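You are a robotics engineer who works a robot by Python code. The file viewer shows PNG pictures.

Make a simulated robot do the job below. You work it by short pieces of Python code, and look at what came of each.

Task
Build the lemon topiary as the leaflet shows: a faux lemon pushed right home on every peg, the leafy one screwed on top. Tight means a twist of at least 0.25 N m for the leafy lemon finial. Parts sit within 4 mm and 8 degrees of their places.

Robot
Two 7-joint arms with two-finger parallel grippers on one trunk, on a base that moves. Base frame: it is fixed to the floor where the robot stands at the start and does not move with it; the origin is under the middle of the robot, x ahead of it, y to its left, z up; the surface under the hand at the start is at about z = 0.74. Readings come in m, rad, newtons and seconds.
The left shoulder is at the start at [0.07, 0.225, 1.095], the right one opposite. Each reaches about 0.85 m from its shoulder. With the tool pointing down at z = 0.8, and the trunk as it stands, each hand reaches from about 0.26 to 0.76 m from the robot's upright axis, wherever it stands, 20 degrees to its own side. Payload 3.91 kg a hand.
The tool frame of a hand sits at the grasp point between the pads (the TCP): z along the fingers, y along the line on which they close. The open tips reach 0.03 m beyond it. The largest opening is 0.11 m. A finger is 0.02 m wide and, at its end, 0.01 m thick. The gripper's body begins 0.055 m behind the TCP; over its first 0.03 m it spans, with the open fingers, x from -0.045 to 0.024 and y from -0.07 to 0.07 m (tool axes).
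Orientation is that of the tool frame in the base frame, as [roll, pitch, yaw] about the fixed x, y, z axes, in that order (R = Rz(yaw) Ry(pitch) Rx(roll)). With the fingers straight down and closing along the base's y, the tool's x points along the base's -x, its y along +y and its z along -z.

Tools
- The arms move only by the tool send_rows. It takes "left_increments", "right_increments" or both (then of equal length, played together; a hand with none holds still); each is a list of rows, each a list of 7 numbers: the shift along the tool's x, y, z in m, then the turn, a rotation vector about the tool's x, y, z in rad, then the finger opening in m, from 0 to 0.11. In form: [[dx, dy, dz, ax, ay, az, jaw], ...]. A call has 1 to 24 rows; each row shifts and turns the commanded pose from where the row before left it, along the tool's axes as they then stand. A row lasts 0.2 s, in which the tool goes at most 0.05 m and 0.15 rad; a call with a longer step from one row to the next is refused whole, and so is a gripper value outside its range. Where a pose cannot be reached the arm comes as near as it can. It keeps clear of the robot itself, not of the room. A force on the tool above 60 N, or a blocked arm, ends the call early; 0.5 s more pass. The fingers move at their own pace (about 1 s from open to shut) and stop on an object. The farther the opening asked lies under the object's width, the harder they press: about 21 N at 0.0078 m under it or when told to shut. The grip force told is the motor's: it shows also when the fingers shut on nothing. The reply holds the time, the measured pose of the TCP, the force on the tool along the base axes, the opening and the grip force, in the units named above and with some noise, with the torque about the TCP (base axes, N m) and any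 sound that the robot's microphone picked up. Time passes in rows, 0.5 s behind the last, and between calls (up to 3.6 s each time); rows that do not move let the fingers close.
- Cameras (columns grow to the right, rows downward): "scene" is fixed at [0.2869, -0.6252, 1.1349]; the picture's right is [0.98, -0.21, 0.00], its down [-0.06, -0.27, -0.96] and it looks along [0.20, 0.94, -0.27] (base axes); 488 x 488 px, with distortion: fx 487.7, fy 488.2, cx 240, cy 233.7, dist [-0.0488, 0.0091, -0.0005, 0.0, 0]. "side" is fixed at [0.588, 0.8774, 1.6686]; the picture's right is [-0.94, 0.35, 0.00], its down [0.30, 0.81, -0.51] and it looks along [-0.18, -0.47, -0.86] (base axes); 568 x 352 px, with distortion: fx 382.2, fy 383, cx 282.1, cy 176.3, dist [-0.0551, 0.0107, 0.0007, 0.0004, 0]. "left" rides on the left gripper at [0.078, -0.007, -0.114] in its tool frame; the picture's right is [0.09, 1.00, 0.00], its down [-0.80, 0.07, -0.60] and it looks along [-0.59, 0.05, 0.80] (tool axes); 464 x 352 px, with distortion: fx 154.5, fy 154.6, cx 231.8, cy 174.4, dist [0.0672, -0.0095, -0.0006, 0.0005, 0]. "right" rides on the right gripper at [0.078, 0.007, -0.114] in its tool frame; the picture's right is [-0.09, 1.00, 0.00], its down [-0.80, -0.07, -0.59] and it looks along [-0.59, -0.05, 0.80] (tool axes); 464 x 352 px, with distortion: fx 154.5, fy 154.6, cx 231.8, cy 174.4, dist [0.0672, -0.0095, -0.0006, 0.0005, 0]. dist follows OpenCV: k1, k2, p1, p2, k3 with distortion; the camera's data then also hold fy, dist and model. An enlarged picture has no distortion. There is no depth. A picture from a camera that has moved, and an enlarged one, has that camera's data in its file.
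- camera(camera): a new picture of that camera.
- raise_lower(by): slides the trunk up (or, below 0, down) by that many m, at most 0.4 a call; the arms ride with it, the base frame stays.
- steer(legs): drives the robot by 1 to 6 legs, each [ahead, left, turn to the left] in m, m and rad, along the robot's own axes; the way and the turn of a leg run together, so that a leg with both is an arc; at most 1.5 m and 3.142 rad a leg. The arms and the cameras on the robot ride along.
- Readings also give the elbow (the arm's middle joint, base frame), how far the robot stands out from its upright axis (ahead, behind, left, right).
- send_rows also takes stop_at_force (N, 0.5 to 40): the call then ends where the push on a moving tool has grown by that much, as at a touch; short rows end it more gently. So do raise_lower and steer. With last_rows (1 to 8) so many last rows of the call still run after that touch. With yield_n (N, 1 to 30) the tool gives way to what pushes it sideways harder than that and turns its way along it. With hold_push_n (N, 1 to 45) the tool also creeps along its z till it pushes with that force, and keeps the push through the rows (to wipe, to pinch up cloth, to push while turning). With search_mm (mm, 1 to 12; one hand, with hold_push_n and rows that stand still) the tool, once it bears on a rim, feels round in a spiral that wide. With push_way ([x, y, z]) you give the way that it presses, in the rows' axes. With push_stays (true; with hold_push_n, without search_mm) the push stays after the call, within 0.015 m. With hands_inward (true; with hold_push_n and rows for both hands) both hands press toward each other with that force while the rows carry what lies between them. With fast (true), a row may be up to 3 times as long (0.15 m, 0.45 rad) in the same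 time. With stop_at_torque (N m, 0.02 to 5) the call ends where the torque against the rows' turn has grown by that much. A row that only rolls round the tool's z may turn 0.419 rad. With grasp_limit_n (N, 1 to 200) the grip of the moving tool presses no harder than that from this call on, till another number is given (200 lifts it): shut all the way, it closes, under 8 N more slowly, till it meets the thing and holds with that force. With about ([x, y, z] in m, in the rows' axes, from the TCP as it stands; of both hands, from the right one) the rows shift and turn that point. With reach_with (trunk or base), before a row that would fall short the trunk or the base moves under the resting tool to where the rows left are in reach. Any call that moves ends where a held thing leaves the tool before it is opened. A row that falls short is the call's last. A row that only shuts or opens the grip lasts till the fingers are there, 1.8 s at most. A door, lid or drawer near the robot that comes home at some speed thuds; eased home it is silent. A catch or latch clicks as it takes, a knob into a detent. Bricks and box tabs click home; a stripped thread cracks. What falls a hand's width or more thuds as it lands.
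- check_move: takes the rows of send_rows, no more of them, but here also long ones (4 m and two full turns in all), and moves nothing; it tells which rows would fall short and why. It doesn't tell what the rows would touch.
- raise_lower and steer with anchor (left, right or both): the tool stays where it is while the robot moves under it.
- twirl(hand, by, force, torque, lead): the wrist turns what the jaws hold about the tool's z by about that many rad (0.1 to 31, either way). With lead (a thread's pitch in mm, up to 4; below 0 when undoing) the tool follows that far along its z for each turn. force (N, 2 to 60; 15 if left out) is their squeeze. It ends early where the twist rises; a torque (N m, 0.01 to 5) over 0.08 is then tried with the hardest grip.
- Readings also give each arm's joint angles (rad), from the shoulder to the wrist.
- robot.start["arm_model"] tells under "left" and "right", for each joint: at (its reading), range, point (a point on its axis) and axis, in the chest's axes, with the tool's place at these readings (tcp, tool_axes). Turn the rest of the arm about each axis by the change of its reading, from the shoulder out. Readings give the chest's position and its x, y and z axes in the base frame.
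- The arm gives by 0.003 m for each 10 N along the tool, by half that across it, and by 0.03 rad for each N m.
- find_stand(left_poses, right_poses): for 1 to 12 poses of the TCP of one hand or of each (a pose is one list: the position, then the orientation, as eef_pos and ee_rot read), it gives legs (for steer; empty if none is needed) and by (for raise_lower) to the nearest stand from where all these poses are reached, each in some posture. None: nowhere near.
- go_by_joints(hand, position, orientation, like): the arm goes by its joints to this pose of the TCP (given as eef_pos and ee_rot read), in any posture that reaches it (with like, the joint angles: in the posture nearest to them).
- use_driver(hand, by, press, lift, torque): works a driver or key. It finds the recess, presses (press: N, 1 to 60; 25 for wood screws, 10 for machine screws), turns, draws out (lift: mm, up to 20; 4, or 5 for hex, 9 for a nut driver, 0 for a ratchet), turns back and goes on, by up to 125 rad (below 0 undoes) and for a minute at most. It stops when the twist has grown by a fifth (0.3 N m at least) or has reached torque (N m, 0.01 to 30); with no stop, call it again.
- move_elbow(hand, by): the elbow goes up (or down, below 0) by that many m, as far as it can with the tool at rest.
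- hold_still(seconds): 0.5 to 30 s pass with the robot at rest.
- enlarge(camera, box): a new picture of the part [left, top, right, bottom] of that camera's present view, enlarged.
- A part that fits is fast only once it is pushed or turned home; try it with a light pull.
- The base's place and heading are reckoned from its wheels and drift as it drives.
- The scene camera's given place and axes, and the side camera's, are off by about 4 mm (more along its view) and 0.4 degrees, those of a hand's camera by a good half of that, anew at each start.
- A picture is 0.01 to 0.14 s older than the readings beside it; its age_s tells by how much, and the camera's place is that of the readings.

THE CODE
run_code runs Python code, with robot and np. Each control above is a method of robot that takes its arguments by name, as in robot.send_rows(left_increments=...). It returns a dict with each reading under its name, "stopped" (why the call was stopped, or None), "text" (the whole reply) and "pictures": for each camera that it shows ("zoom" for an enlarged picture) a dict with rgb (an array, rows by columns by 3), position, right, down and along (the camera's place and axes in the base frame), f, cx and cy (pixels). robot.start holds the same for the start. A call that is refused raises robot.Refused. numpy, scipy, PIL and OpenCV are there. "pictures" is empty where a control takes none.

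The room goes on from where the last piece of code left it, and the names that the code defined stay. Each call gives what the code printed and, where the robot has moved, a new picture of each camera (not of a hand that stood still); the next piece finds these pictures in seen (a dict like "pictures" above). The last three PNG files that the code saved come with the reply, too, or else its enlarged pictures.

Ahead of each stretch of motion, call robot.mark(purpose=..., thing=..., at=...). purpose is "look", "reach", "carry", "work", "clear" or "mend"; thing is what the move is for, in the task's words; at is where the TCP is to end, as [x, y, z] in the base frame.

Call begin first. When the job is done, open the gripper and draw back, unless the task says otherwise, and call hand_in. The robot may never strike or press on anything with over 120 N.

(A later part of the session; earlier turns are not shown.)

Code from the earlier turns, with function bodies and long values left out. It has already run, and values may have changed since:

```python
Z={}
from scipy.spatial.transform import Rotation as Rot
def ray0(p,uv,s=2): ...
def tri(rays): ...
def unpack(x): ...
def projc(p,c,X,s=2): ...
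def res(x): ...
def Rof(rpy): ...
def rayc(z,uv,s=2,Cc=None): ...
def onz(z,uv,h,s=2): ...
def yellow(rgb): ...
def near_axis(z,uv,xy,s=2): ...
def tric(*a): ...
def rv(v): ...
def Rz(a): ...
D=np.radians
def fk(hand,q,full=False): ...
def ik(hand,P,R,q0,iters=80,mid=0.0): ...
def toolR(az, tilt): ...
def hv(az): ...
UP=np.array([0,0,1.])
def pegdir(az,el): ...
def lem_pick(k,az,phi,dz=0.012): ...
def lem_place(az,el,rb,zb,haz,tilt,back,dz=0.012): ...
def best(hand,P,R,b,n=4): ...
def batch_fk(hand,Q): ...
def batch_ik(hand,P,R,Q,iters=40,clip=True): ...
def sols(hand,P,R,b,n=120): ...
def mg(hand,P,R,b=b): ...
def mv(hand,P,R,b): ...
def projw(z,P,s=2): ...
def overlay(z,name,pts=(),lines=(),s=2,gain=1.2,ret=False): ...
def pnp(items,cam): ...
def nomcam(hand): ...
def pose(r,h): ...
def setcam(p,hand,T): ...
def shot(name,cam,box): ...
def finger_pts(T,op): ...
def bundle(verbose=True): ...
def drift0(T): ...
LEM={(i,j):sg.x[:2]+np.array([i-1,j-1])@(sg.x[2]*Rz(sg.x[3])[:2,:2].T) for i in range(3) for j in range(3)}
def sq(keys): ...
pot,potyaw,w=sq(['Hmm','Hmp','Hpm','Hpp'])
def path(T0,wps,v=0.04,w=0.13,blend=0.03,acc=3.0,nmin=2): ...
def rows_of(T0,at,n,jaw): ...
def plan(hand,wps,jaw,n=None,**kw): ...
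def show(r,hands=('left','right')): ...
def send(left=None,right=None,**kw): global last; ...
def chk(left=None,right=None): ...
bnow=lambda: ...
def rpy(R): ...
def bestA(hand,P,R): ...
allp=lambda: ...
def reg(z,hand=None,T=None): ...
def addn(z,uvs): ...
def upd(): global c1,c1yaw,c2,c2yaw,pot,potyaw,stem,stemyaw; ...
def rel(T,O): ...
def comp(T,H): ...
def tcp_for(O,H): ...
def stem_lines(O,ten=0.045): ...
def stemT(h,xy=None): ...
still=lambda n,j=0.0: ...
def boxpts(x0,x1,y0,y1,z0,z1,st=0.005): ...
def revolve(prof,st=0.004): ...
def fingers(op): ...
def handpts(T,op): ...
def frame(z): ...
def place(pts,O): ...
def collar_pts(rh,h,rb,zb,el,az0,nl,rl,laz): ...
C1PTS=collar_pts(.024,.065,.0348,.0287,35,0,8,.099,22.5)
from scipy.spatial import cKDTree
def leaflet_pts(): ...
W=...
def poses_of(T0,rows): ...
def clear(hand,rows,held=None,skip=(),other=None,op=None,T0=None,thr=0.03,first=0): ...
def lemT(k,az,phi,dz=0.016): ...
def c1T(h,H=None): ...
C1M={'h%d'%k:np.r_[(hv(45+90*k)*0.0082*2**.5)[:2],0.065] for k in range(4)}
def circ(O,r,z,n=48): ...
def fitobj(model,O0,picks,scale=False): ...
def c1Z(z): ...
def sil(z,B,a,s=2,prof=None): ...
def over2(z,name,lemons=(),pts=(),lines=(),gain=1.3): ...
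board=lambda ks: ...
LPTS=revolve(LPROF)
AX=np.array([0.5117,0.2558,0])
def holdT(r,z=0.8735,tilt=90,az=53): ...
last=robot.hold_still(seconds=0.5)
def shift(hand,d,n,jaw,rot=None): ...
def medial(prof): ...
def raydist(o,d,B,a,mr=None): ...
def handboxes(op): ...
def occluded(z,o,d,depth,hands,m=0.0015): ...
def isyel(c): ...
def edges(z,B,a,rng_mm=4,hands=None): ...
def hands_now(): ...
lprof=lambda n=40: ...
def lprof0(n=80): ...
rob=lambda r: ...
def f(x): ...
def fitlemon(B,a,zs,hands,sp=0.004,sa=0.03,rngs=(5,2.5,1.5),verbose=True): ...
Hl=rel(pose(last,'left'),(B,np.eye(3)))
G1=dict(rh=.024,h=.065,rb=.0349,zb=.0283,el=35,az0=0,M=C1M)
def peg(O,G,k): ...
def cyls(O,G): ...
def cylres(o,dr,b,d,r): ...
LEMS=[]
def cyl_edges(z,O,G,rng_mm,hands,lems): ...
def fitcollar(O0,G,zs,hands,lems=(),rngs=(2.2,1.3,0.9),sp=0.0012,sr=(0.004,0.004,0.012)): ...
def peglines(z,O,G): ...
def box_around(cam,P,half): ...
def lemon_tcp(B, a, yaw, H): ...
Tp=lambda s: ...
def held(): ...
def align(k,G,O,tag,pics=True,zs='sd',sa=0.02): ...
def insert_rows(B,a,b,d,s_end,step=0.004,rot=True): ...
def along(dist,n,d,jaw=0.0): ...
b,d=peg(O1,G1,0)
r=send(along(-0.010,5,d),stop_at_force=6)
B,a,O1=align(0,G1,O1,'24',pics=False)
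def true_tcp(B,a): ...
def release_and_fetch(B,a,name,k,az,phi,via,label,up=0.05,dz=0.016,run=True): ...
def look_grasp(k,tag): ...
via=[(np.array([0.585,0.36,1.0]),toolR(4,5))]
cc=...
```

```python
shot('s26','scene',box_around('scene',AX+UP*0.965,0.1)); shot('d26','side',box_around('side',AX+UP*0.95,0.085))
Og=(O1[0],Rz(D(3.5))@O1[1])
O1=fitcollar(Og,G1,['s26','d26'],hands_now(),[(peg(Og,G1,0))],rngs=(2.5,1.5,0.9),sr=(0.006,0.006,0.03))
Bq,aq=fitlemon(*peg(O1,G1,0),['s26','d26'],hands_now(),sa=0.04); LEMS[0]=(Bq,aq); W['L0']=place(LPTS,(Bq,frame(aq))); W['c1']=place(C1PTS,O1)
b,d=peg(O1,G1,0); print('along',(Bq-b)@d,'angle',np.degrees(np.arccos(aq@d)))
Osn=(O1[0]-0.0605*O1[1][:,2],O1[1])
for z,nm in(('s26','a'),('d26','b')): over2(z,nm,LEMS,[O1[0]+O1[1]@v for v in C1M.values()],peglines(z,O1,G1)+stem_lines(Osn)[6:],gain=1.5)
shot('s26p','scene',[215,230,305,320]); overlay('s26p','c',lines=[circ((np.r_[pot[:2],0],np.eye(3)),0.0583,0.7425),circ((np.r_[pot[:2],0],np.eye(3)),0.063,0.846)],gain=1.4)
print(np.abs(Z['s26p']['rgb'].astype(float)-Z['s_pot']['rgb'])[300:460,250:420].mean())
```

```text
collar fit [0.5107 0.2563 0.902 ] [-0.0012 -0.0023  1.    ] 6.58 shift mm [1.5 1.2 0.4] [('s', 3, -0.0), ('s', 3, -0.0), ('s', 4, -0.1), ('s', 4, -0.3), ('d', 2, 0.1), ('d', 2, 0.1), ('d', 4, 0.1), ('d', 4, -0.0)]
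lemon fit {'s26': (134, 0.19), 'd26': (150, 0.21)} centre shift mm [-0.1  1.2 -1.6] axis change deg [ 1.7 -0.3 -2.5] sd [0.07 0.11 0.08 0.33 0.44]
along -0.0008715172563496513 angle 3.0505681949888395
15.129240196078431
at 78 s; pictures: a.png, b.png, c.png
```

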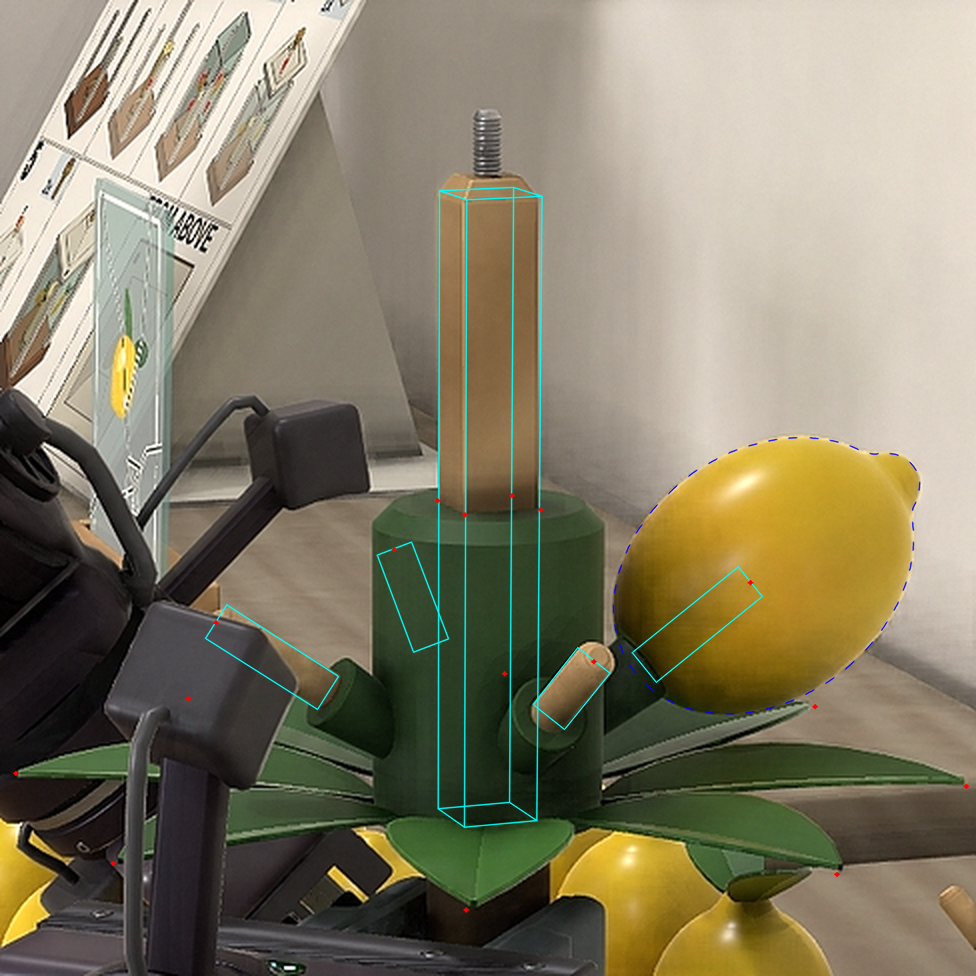

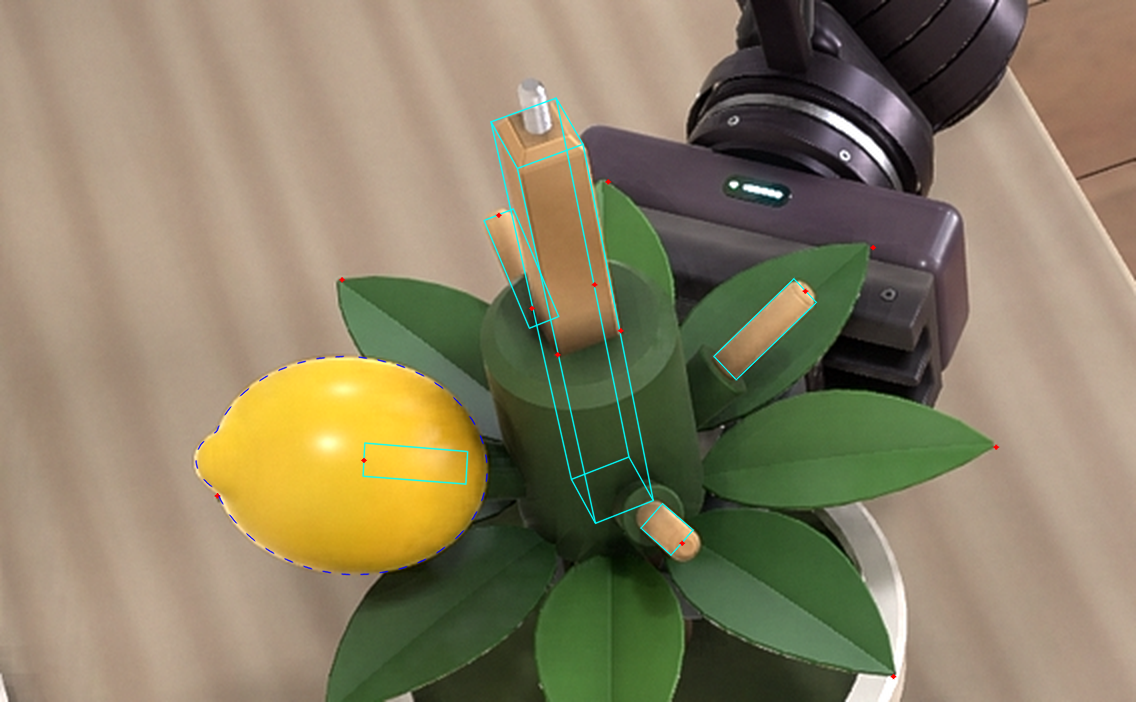

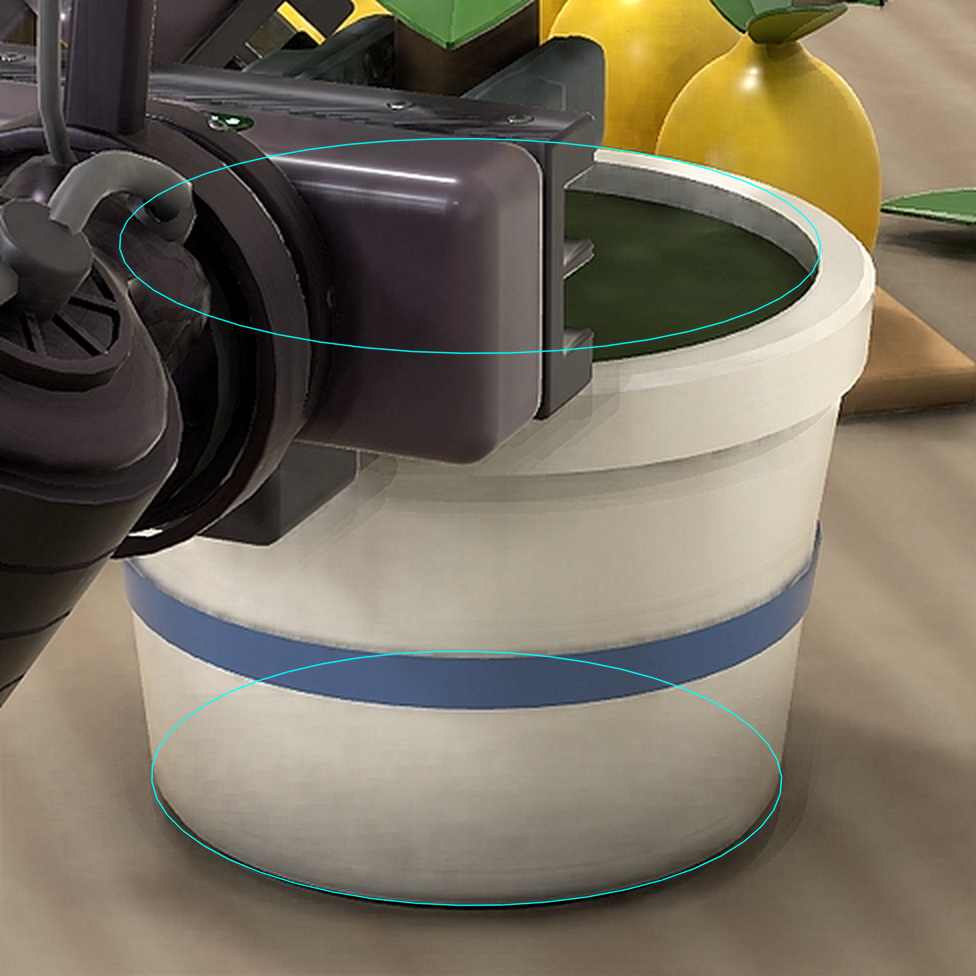

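```python
def clear(hand,rows,held=None,skip=(),other=None,op=None,T0=None,thr=0.03,sub=3):
    T0=T0 or pose(last,hand); fine=[[*(np.array(r[:6])/sub),r[6]] for r in rows for _ in range(sub)]
    ps=[];P,R=T0
    for r in rows:
        for j in range(1,sub+1): ps.append((P+R@np.array(r[:3])*j/sub,R@rv(np.array(r[3:6])*j/sub),r[6]))
        P,R=ps[-1][:2]
    tt={k:cKDTree(v) for k,v in W.items() if k not in skip}; bestd={}; oh='right' if hand=='left' else 'left'
    tt['other']=cKDTree(handpts(pose(last,oh),last[oh+'_opening']))
    for i,(P,R,j) in enumerate(ps):
        grp={'':handpts((P,R),op if op is not None else j)}
        if held is not None: grp['held-']=place(held[0],comp((P,R),held[1]))
        for g,pp in grp.items():
            for k,t in tt.items():
                d=t.query(pp,distance_upper_bound=thr)[0].min()
                if d<bestd.get(g+k,(9,))[0]: bestd[g+k]=(round(float(d),4),round((i+1)/sub,1))
    print(hand,'clearance',dict(sorted(bestd.items(),key=lambda a:a[1]))); return {k:v[0] for k,v in bestd.items()}
def ok(cl,lim=0.0055,ignore=('held-board','held-table')): return all(v>=lim for k,v in cl.items() if k not in ignore)
def grip_lemon(k,cc,tag):
    global Hl
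    dy=float(cc[1]+0.0006); dx=float(cc[0]) if abs(cc[0])>0.002 else 0.0
    send([[dx,dy,0,0,0,0,0.06]]+still(1))
    shot('l'+tag,'left',[150,70,320,200]); Bq,aq=fitlemon(np.r_[LEM[k],0.7486],UP,['l'+tag],hands_now(),sa=1e-4,sp=0.003)
    Hl=rel(pose(last,'left'),(Bq,np.eye(3))); print('in hand',Hl[0]+0.033*Hl[1][:,2],Hl[1][:,2]); W.pop('A%d%d'%k)
    T=pose(last,'left'); return T[0]+np.r_[LEM[k],0.7486]-Bq,T[1]
def carry_plan(T0,O,G,k,yaw,via,out=0.054):
    b,d=peg(O,G,k); Tp=lambda s:lemon_tcp(b+s*d,d,yaw,Hl)
    wp=[(T0[0]+UP*0.05,T0[1])]+[lemon_tcp(P,pegdir(az,el),yw,Hl) for P,az,el,yw in via]+[Tp(out),Tp(0.039)]
    at,m=path(T0,wp,v=[0.02]+[0.042]*len(via)+[0.03,0.012],blend=0.02); L=rows_of(T0,at,m,0.0)
    cl=clear('left',L,held=(LPTS,Hl),op=0.052,T0=T0); c=chk(L); ce=clear('left',[[0]*7],T0=Tp(0),op=0.067,sub=1)
    return L,ok(cl) and ok(ce) and 'every row' in c['text'],Tp
O1=(O1[0],Rz(D(0.6))@O1[1]); W['c1']=place(C1PTS,O1)
Tt=grip_lemon((1,0),cc,'27')
L,good,Tp=carry_plan(Tt,O1,G1,3,-86.5,[([0.565,0.42,0.90],4,80,-10),([0.575,0.32,1.005],-25,62,-30),([0.565,0.215,1.005],-60,48,-62)])
if good:
    robot.mark(purpose='carry',thing='faux lemon 2',at=[float(x) for x in Tp(0.039)[0]])
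    send(L+still(1)); B,a,O1=align(3,G1,O1,'28')
    shot('r28','right',[200,0,420,150]); over2('r28','c',[(B,a)],[B],peglines('r28',O1,G1))
```

```text
left P [0.544  0.4641 0.7927] z [ 0.7003  0.0467 -0.7123] xaz 3.4 F [-1.0, 0.4, 0.5] T [0.01, 0.0, -0.01] op 0.0516 grip 21.5 q [ 1.11  0.9  -2.18  1.68  0.2  -0.78 -1.3 ]
right P [0.4976 0.2387 0.8751] z [ 0.6023  0.7983 -0.001 ] xaz 134.7 F [2.3, 0.4, -0.9] T [0.02, -0.06, -0.03] op 0.026 grip 20.7 q [ 0.7   0.54 -1.95  1.42  0.88  0.18 -2.18]
  > left joints allow a turn about the tool's z of: [1.92, -6.283]
  t 79.0 chest z 1.302
lemon fit {'l27': (108, 0.03)} centre shift mm [ 1.3  1.2 -0.8] axis change deg [ 0. -0. -0.] sd [0.11 0.11 0.33 0.01 0.01]
in hand [ 0.     -0.0006  0.0167] [ 0.7019 -0.0033 -0.7123]
left clearance {'held-board': (0.0013, 0.3), 'A01': (0.0092, 0.3), 'held-table': (0.0097, 0.3), 'held-c1': (0.0099, 22.0), 'A11': (0.0154, 0.3), 'board': (0.0175, 0.3), 'held-L0': (0.0246, 13.0), 'table': (0.0261, 0.3), 'held-A11': (0.0283, 0.3), 'held-A20': (0.0283, 0.3), 'stem': (0.0295, 12.3)}
check: 22 every row is in reach
left clearance {'stem': (0.0227, 1.0), 'c1': (0.0243, 1.0), 'L0': (0.0281, 1.0)}
left P [0.5222 0.1632 0.9886] z [-0.0205  0.1749 -0.9844] xaz -83.1 F [-0.3, -0.7, 0.0] T [-0.04, 0.0, 0.01] op 0.0516 grip 20.6 q [ 1.82 -0.19 -2.1   1.26 -1.27  0.39 -1.61]
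right P [0.4981 0.2371 0.874 ] z [0.6023 0.7983 0.0012] xaz 160.9 F [0.8, 1.9, 0.2] T [0.02, 0.02, -0.01] op 0.0257 grip 21.5 q [ 0.7   0.55 -1.95  1.43  0.88  0.18 -2.18]
  > left joints allow a turn about the tool's z of: [1.571, -4.712]
  t 84.5 chest z 1.2999
lemon fit {'s28': (69, 0.18), 'd28': (53, 0.16)} centre shift mm [-0.1  0.3 -0.5] axis change deg [-0.8 -0.1 -0.1] sd [0.13 0.23 0.09 0.77 0.71]
collar fit [0.5105 0.2553 0.9019] [-0.0023 -0.0027  1.    ] 6.98 shift mm [-0.1 -1.  -0.1] [('s', 3, -0.0), ('s', 3, 0.0), ('s', 4, -0.1), ('d', 2, 0.1), ('d', 2, 0.0), ('d', 4, -0.0), ('d', 4, 0.1)]
along 35.6 mm; off tangential 1.5, normal 2.7 mm; tilt tangential -0.6, normal 0.3 deg
at 84 s; pictures: scene, right, left, side, a.png, b.png, c.png
```

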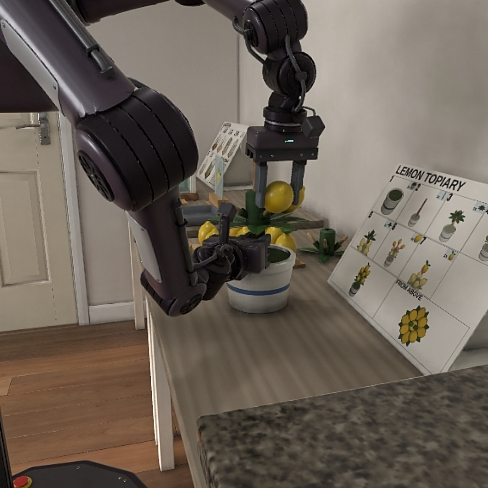

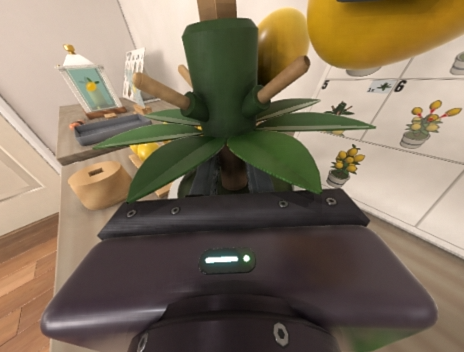

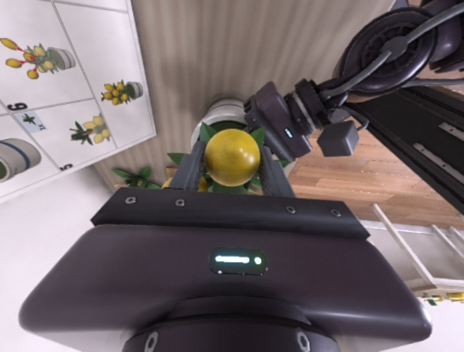

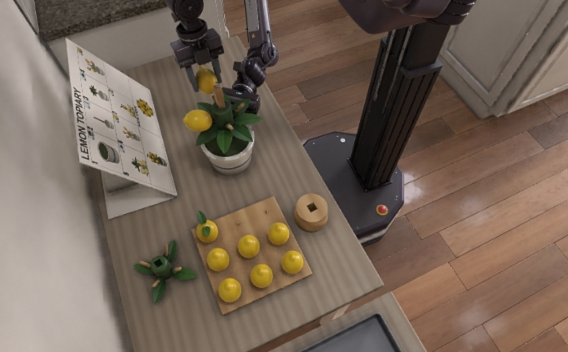

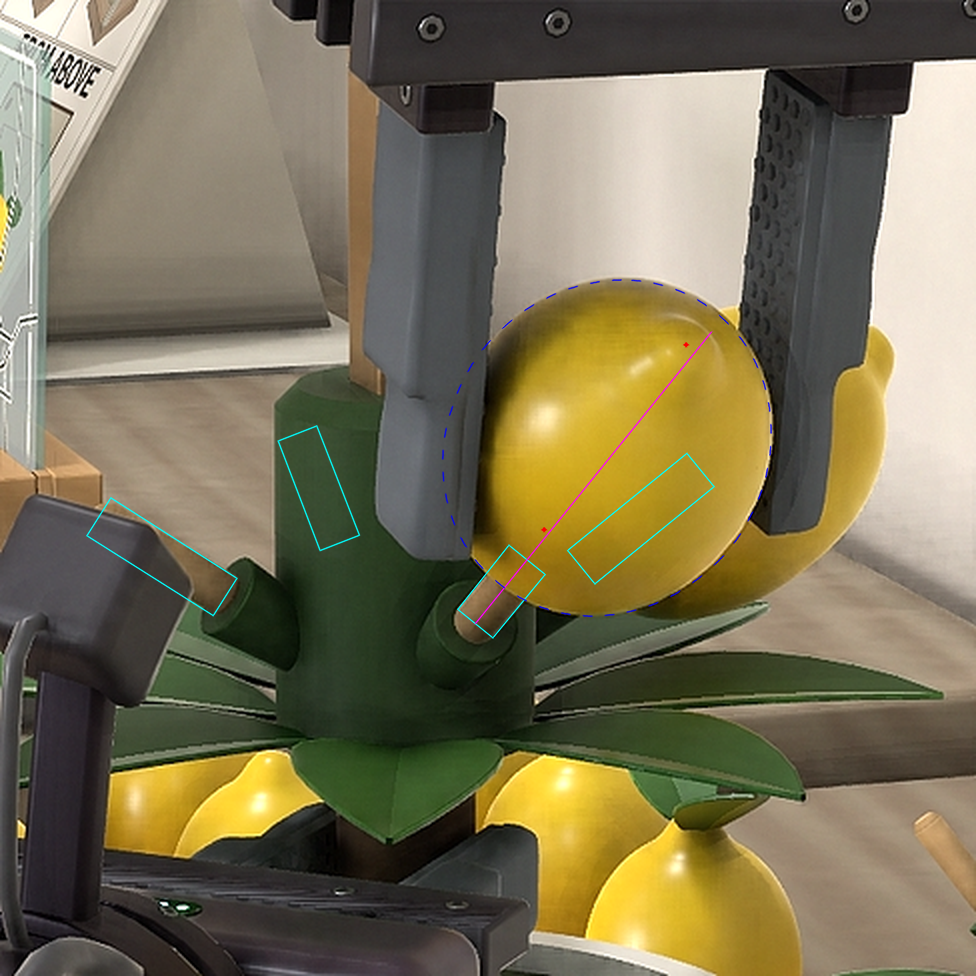

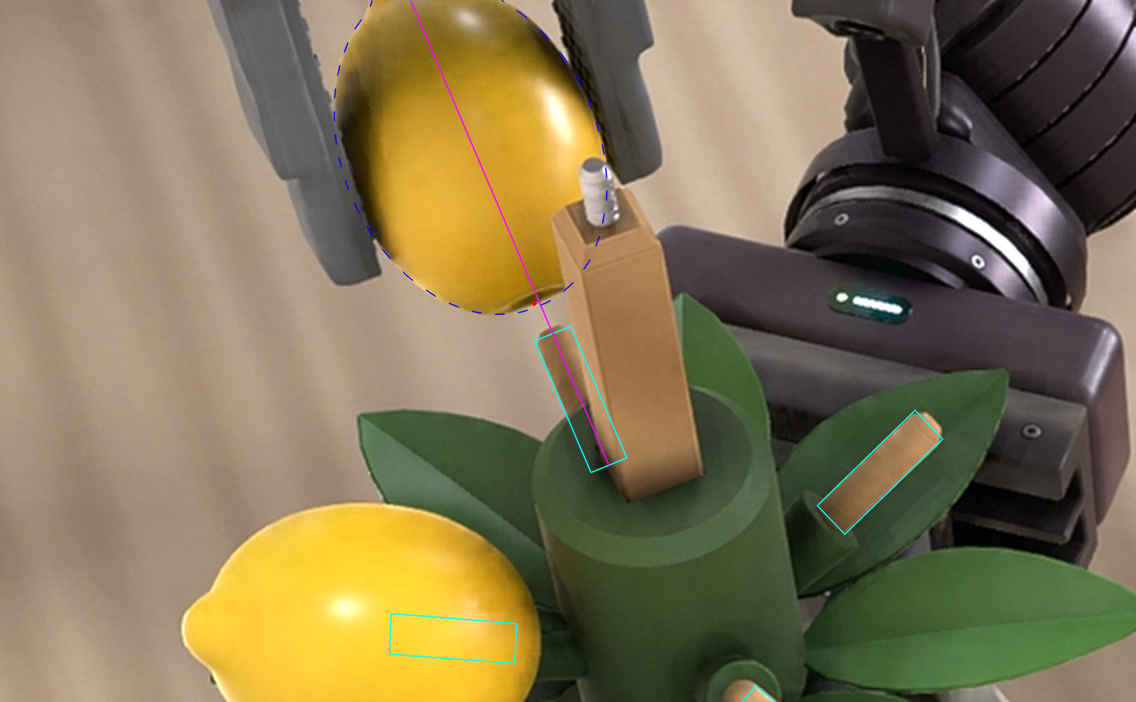

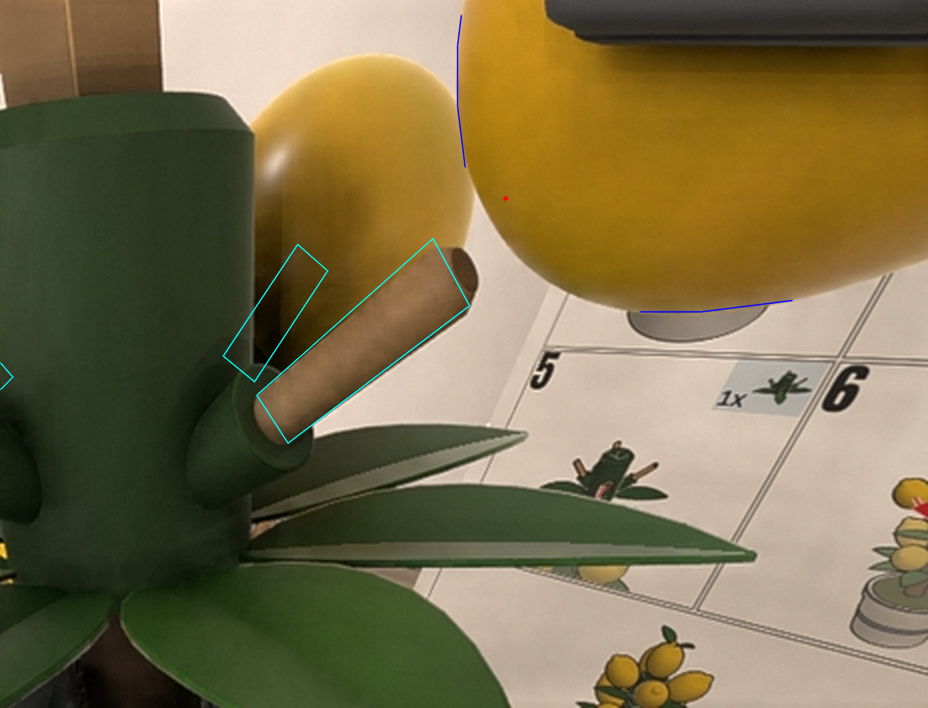

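```python
def insert_rows(B,a,O,G,k,yaw_fix=0.0,s_end=-0.010):
    b,d=peg(O,G,k); T0=pose(last,'left'); s0=(B-b)@d; c=B+0.015*a; e=(c-b)-((c-b)@d)*d
    ss=[s0-0.002,s0-0.005]+list(np.linspace(s0-0.005,0.001,8)[1:])+list(np.arange(-0.001,s_end-1e-6,-0.002))
    rows=[];P,R=T0
    for i,s in enumerate(ss):
        kk=min(1,(i+1)/1.4); p=T0[0]-e*kk-(s0-s)*d; Y=Rz(D(yaw_fix)*np.clip((0.02-s)/0.017,0,1))
        p=O[0]+Y@(p-O[0]); r=Y@T0[1]
        rows.append([float(x) for x in np.r_[R.T@(p-P),Rot.from_matrix(R.T@r).as_rotvec(),0.0]]); P,R=p,r
    return rows
robot.mark(purpose='work',thing='faux lemon 2',at=[float(x) for x in Tp(0)[0]])
r=send(insert_rows(B,a,O1,G1,3,yaw_fix=-2.8),stop_at_force=8)
B,a,O1=align(3,G1,(O1[0],Rz(D(-2.5))@O1[1]),'29')
shot('r29','right',[200,0,420,150]); over2('r29','c',[],[],peglines('r29',O1,G1))
```

```text
STOPPED: stopped in row 14 (left hand): the force on the tool changed by as much as was asked; the commanded pose now lies on the row's line, as far along as the tool got
left P [0.5151 0.1938 0.9644] z [-0.0122  0.1737 -0.9847] xaz -85.8 F [0.4, -0.8, -0.4] T [0.02, -0.02, 0.0] op 0.0516 grip 20.6 q [ 1.79 -0.1  -2.13  1.38 -1.22  0.31 -1.62]
right P [0.4977 0.238  0.8736] z [ 0.6015  0.7989 -0.0027] xaz 122.6 F [0.1, -1.0, 0.1] T [-0.02, 0.06, 0.02] op 0.0257 grip 20.8 q [ 0.7   0.54 -1.95  1.43  0.87  0.17 -2.18]
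  > left joints allow a turn about the tool's z of: [1.571, -4.712]
  > stopped in row 14 (left hand): the force on the tool changed by as much as was asked; the commanded pose now lies on the row's line, as far along as the tool got
  t 87.9 chest z 1.2999
lemon fit {'s29': (79, 0.03), 'd29': (45, 0.14)} centre shift mm [-0.2 -0.3  0.3] axis change deg [-0.4 -0.2 -0.3] sd [0.12 0.22 0.09 0.65 0.77]
collar fit [0.5109 0.2565 0.9016] [-0.003  -0.0019  1.    ] 4.07 shift mm [ 0.4  1.2 -0.2] [('d', 2, 0.0), ('d', 2, 0.0), ('d', 4, 0.0), ('d', 4, 0.0)]
along -1.7 mm; off tangential 0.3, normal 0.6 mm; tilt tangential -0.1, normal 0.1 deg
at 88 s; pictures: scene, right, left, side, a.png, b.png, c.png
```

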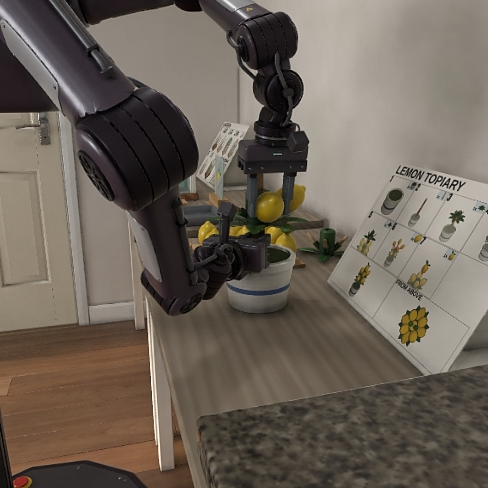

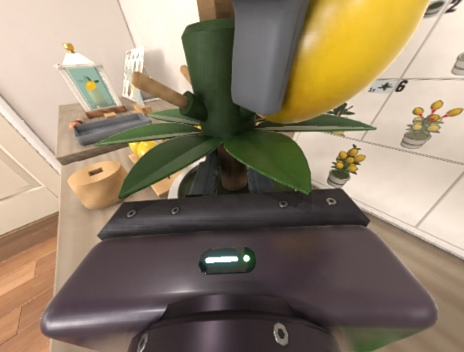

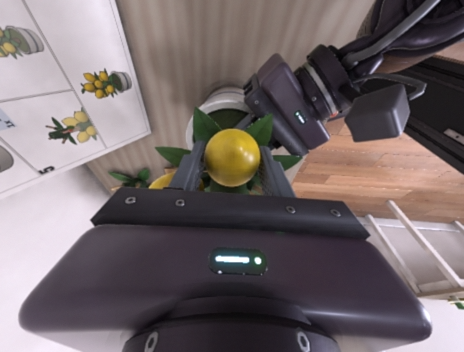

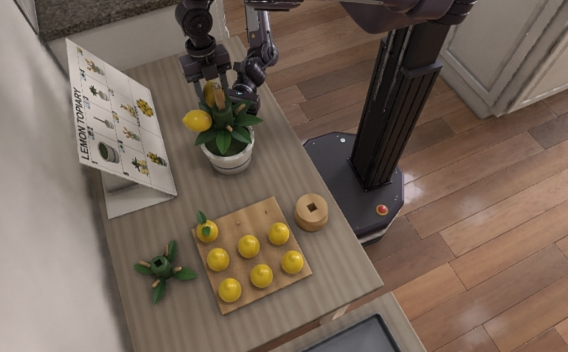

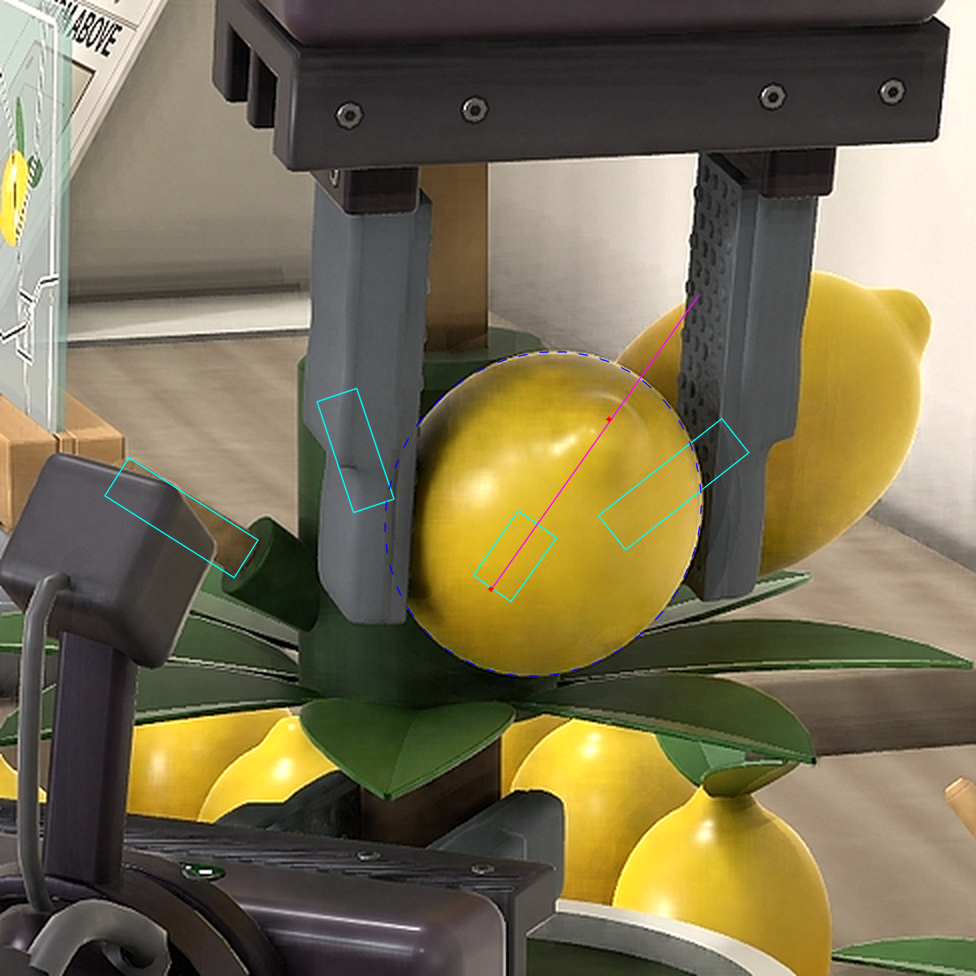

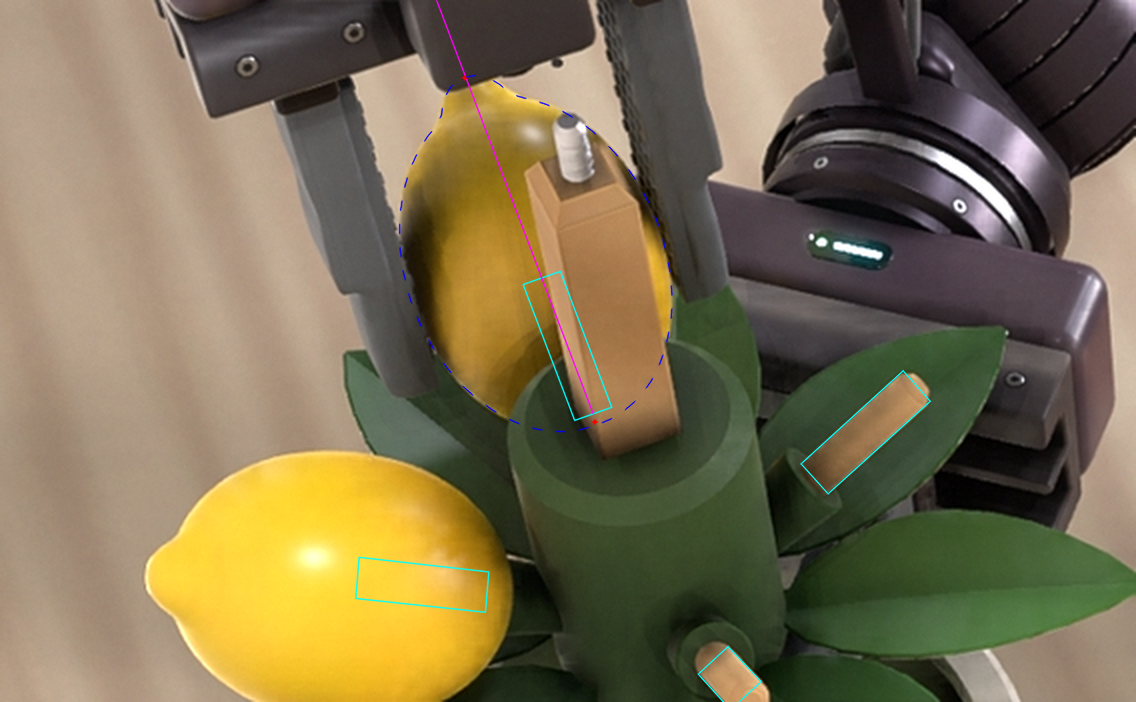

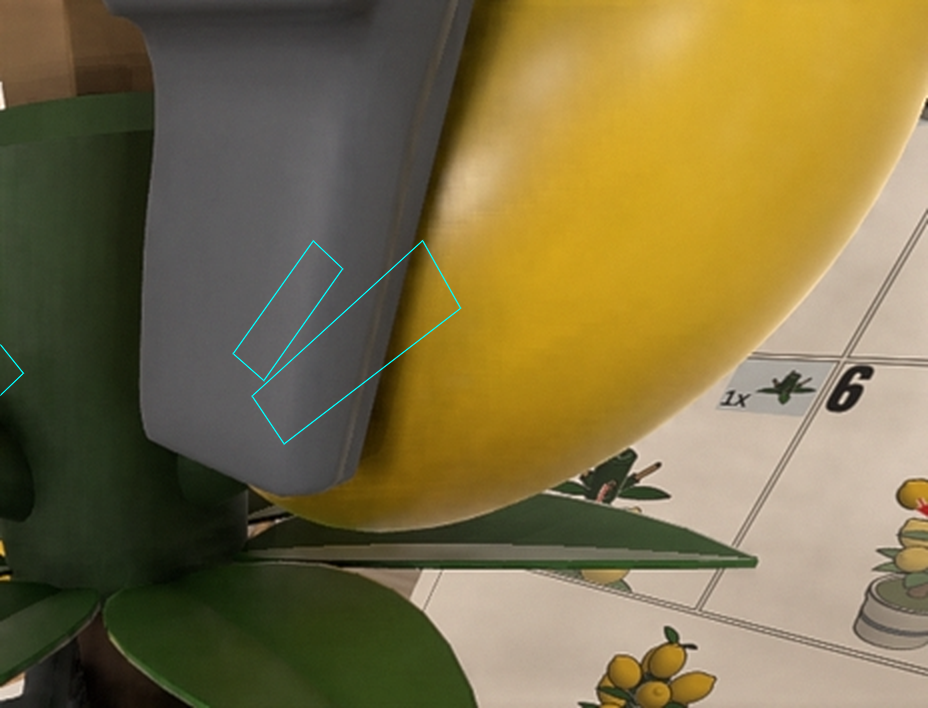

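```python
def release_and_fetch(B,a,name,TA,via,label,up=0.075,pre=0.075,jaw=0.067,lim=0.0055):
    T0=true_tcp(B,a)
    wp=[(T0[0]-up*T0[1][:,2],T0[1])]+via+[(TA[0]+UP*pre,TA[1]),TA]
    at,m=path(T0,wp,v=[0.028]+[0.045]*(len(via)+1)+[0.022],blend=0.02); L=rows_of(T0,at,m,lambda u:0.067 if u<0.4 else jaw)
    W[name]=place(LPTS,(B,frame(a)))
    cl=clear('left',L,T0=T0); c=chk(L)
    if ok(cl,lim) and 'every row' in c['text']:
        LEMS.append((B,a))
        robot.mark(purpose='clear',thing=label[0],at=[float(x) for x in wp[0][0]])
        send(still(1,0.067))
        robot.mark(purpose='reach',thing=label[1],at=[float(x) for x in TA[0]])
        send(L); return True
def survey(O,G,ks,tag,pics=True):
    shot('s'+tag,'scene',box_around('scene',O[0]+UP*0.05,0.11)); shot('d'+tag,'side',box_around('side',O[0]+UP*0.045,0.095)); zs=['s'+tag,'d'+tag]
    O=fitcollar(O,G,zs,hands_now(),LEMS); out=[]
    for k in ks:
        b,d=peg(O,G,k); Bq,aq=fitlemon(b-0.0008*d,d,zs,hands_now(),sa=0.04,sp=0.002,rngs=(3.5,2,1.5),verbose=False); out.append((Bq,aq))
        print('peg',k,'along mm',round((Bq-b)@d*1000,1),'off',round(np.linalg.norm(np.cross(Bq-b,d))*1000,1),'angle',round(np.degrees(np.arccos(aq@d)),1))
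    if pics:
        for z,nm in zip(zs,'ab'): over2(z,nm,out,[],peglines(z,O,G),gain=1.4)
    return O
W['c1']=place(C1PTS,O1); bq,dq=peg(O1,G1,0); LEMS[0]=(bq,dq); W['L0']=place(LPTS,(bq,frame(dq)))
via=[(np.array([0.505,0.215,1.115]),toolR(-60,-8)),(np.array([0.49,0.36,1.09]),toolR(-20,-10))]
if release_and_fetch(B,a,'L3',lemT((0,1),3.8,-20),via,('faux lemon 2','faux lemon 3')):
    cc=look_grasp((0,1),'30'); O1=survey(O1,G1,[0,3],'30')
```

```text
left clearance {'L3': (0.0069, 1.0), 'A02': (0.0073, 25.0), 'A01': (0.0075, 23.0), 'board': (0.0164, 25.0), 'stem': (0.0207, 0.3), 'table': (0.025, 25.0), 'c1': (0.0253, 0.3), 'L0': (0.0261, 0.3)}
check: 25 every row is in reach
left P [0.5143 0.1924 0.9647] z [-0.012   0.1757 -0.9844] xaz -85.9 F [0.1, 0.5, 0.0] T [0.01, 0.0, 0.03] op 0.0668 grip 0.2 q [ 1.79 -0.1  -2.13  1.38 -1.22  0.31 -1.62]
right P [0.4976 0.2379 0.8736] z [ 0.5999  0.8001 -0.0015] xaz 127.7 F [-0.9, -0.8, 0.8] T [0.0, 0.03, -0.01] op 0.0257 grip 20.6 q [ 0.7   0.54 -1.95  1.43  0.87  0.17 -2.18]
  > left joints allow a turn about the tool's z of: [1.571, -4.712]
  t 88.4 chest z 1.2999
left P [0.4753 0.5387 0.7971] z [-0.3433 -0.0194 -0.939 ] xaz 3.7 F [-1.1, 0.3, 0.1] T [0.02, 0.01, 0.0] op 0.0668 grip 0.0 q [ 1.37  0.68 -2.17  1.19 -1.12  0.3  -0.97]
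right P [0.4977 0.2382 0.8737] z [ 0.6015  0.7988 -0.0042] xaz 114.3 F [0.5, -3.1, 0.4] T [-0.1, 0.05, -0.07] op 0.0257 grip 20.7 q [ 0.71  0.55 -1.95  1.44  0.87  0.16 -2.19]
  > left joints allow a turn about the tool's z of: [2.094, -4.189]
  t 94.8 chest z 1.2981
lemon fit {'l30': (87, 0.14)} centre shift mm [-0.5  1.  -2.2] axis change deg [-0.  0. -0.] sd [0.35 0.09 0.42 0.01 0.01]
lemon centre in tool [-0.0003 -0.0017  0.019 ]
collar fit [0.5112 0.2567 0.9019] [-0.0026 -0.0015  1.    ] 4.2 shift mm [0.3 0.2 0.3] [('s', 4, 0.1), ('d', 2, 0.1), ('d', 2, 0.1), ('d', 4, 0.1), ('d', 4, 0.0)]
peg 0 along mm -1.1 off 1.9 angle 3.8
peg 3 along mm -1.6 off 0.4 angle 0.8
at 95 s; pictures: scene, right, left, side, c.png, a.png, b.png
```

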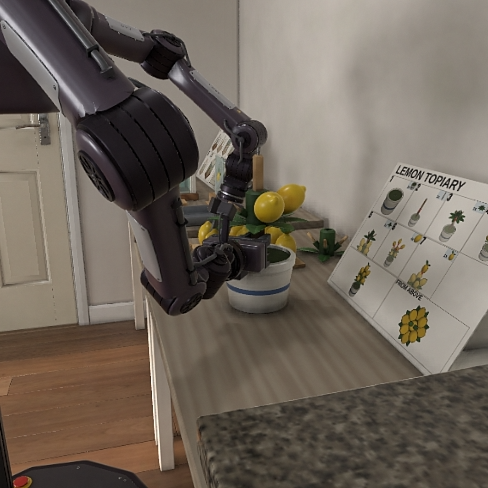

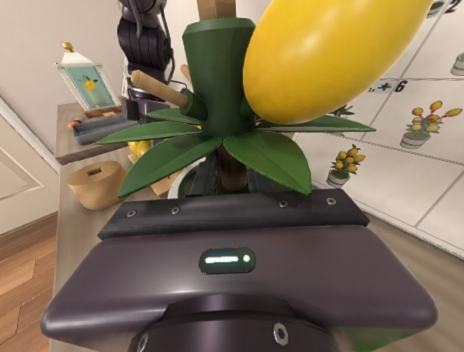

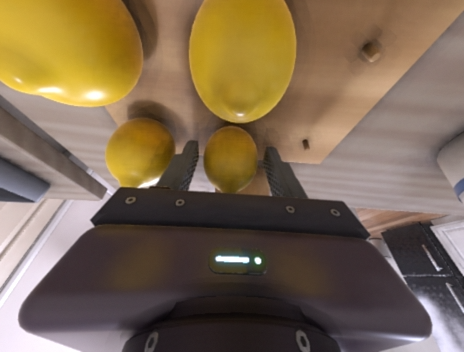

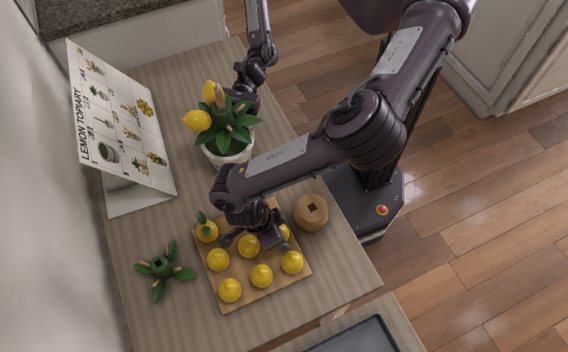

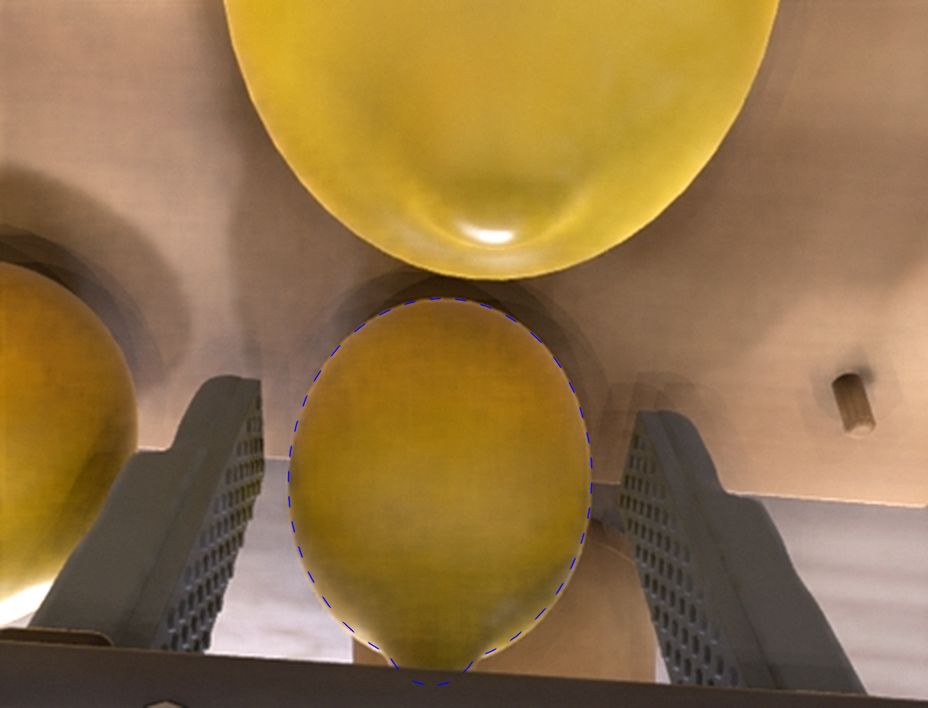

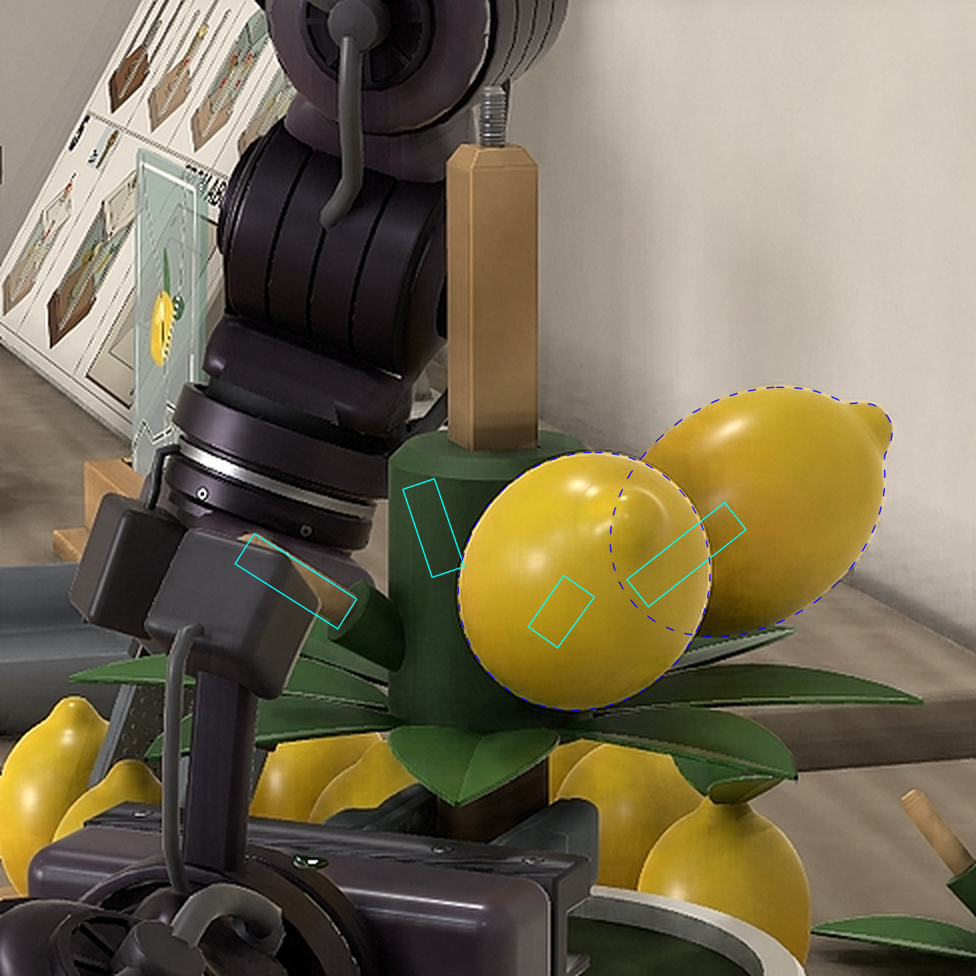

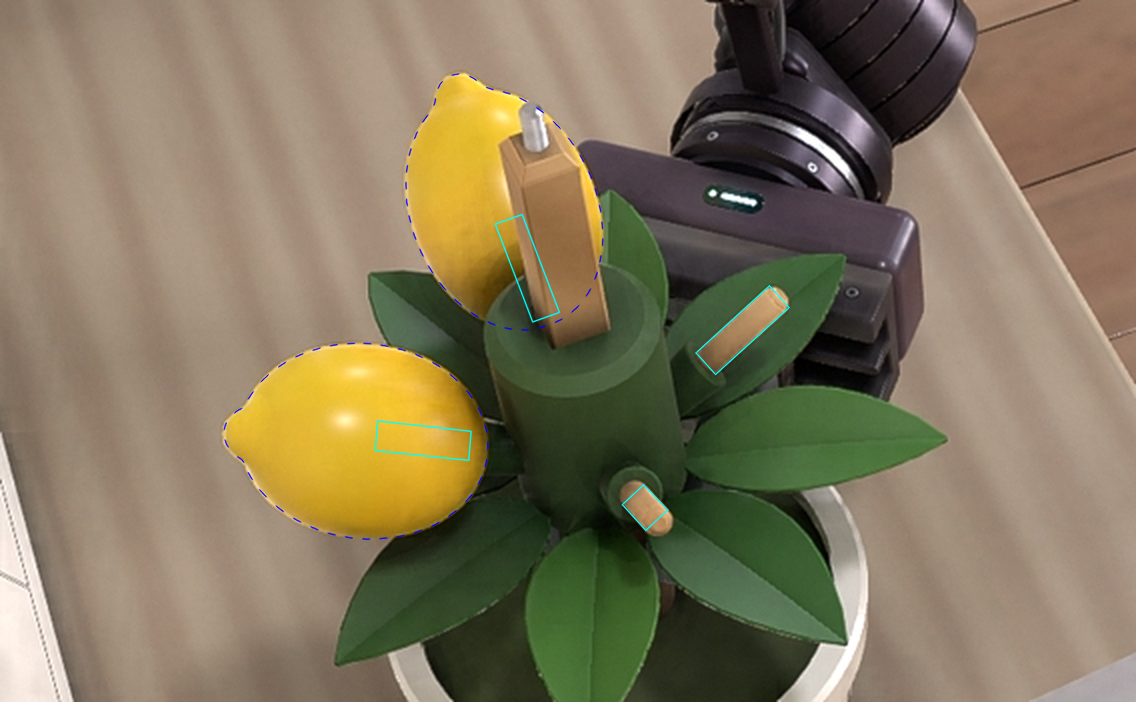

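```python
def isyel(c):
    r,g,b=c[...,0],c[...,1],c[...,2]; return (b<0.45*r)&(g>0.55*r)&(g<1.06*r)&(r>28)
Tt=grip_lemon((0,1),cc,'31')
L,good,Tp=carry_plan(Tt,O1,G1,2,0.3,[([0.455,0.47,0.88],184,78,0),([0.432,0.335,0.965],184,45,0)])
if good:
    robot.mark(purpose='carry',thing='faux lemon 3',at=[float(x) for x in Tp(0.039)[0]])
    send(L+still(1)); B,a,O1=align(2,G1,O1,'32')
    shot('r32','right',[20,0,240,150]); over2('r32','c',[(B,a)],[B],peglines('r32',O1,G1))
```

```text
left P [0.4762 0.5404 0.7986] z [-0.3384 -0.0219 -0.9407] xaz 3.6 F [-0.4, -0.1, -0.4] T [0.01, 0.01, -0.02] op 0.0514 grip 21.0 q [ 1.37  0.69 -2.17  1.19 -1.12  0.3  -0.98]
right P [0.4977 0.2383 0.8737] z [ 0.6015  0.7988 -0.0041] xaz 114.9 F [0.4, -3.9, 0.0] T [-0.12, 0.05, -0.08] op 0.0257 grip 21.5 q [ 0.71  0.55 -1.95  1.44  0.87  0.16 -2.19]
  > left joints allow a turn about the tool's z of: [2.094, -4.189]
  t 96.2 chest z 1.2981
lemon fit {'l31': (42, 0.08)} centre shift mm [ 0.8  1.6 -0.3] axis change deg [-0. -0. -0.] sd [0.53 0.17 0.68 0.01 0.01]
in hand [-0.0002 -0.0006  0.0184] [-0.3391  0.0006 -0.9407]
left clearance {'held-board': (0.0012, 0.3), 'held-table': (0.0098, 0.3), 'held-c1': (0.0098, 17.0), 'A02': (0.0159, 0.3), 'board': (0.0198, 0.3), 'held-A02': (0.0283, 0.3), 'held-A11': (0.0283, 0.3), 'table': (0.0285, 0.3)}
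check: 17 every row is in reach
left clearance {'L3': (0.0233, 1.0), 'c1': (0.0244, 1.0), 'other': (0.0281, 1.0)}
left P [0.4084 0.2486 0.9818] z [ 0.575   0.0487 -0.8167] xaz 3.5 F [0.2, -0.2, -1.0] T [-0.03, -0.02, 0.0] op 0.0514 grip 20.9 q [ 1.99 -0.13 -2.2   2.25 -1.24 -0.5   0.85]
right P [0.4977 0.2381 0.8736] z [ 0.5999  0.8001 -0.0021] xaz 127.1 F [-0.5, -1.3, 0.1] T [-0.02, 0.05, -0.04] op 0.0257 grip 20.8 q [ 0.7   0.54 -1.95  1.42  0.87  0.17 -2.18]
  > left joints allow a turn about the tool's z of: [1.571, -2.094]
  t 100.5 chest z 1.3011
lemon fit {'s32': (61, 0.16), 'd32': (90, 0.11)} centre shift mm [-0.7 -0.3  2.2] axis change deg [-0.2 -0.2 -0.3] sd [0.08 0.19 0.15 0.48 0.65]
collar fit [0.5112 0.2564 0.9021] [-0.0018 -0.0016  1.    ] 4.34 shift mm [ 0.1 -0.3  0.2] [('s', 4, -0.0), ('d', 2, 0.0), ('d', 2, 0.0), ('d', 4, 0.0), ('d', 4, 0.1)]
along 37.0 mm; off tangential -0.6, normal -1.7 mm; tilt tangential 0.2, normal -0.3 deg
at 101 s; pictures: scene, right, left, side, a.png, b.png, c.png
```

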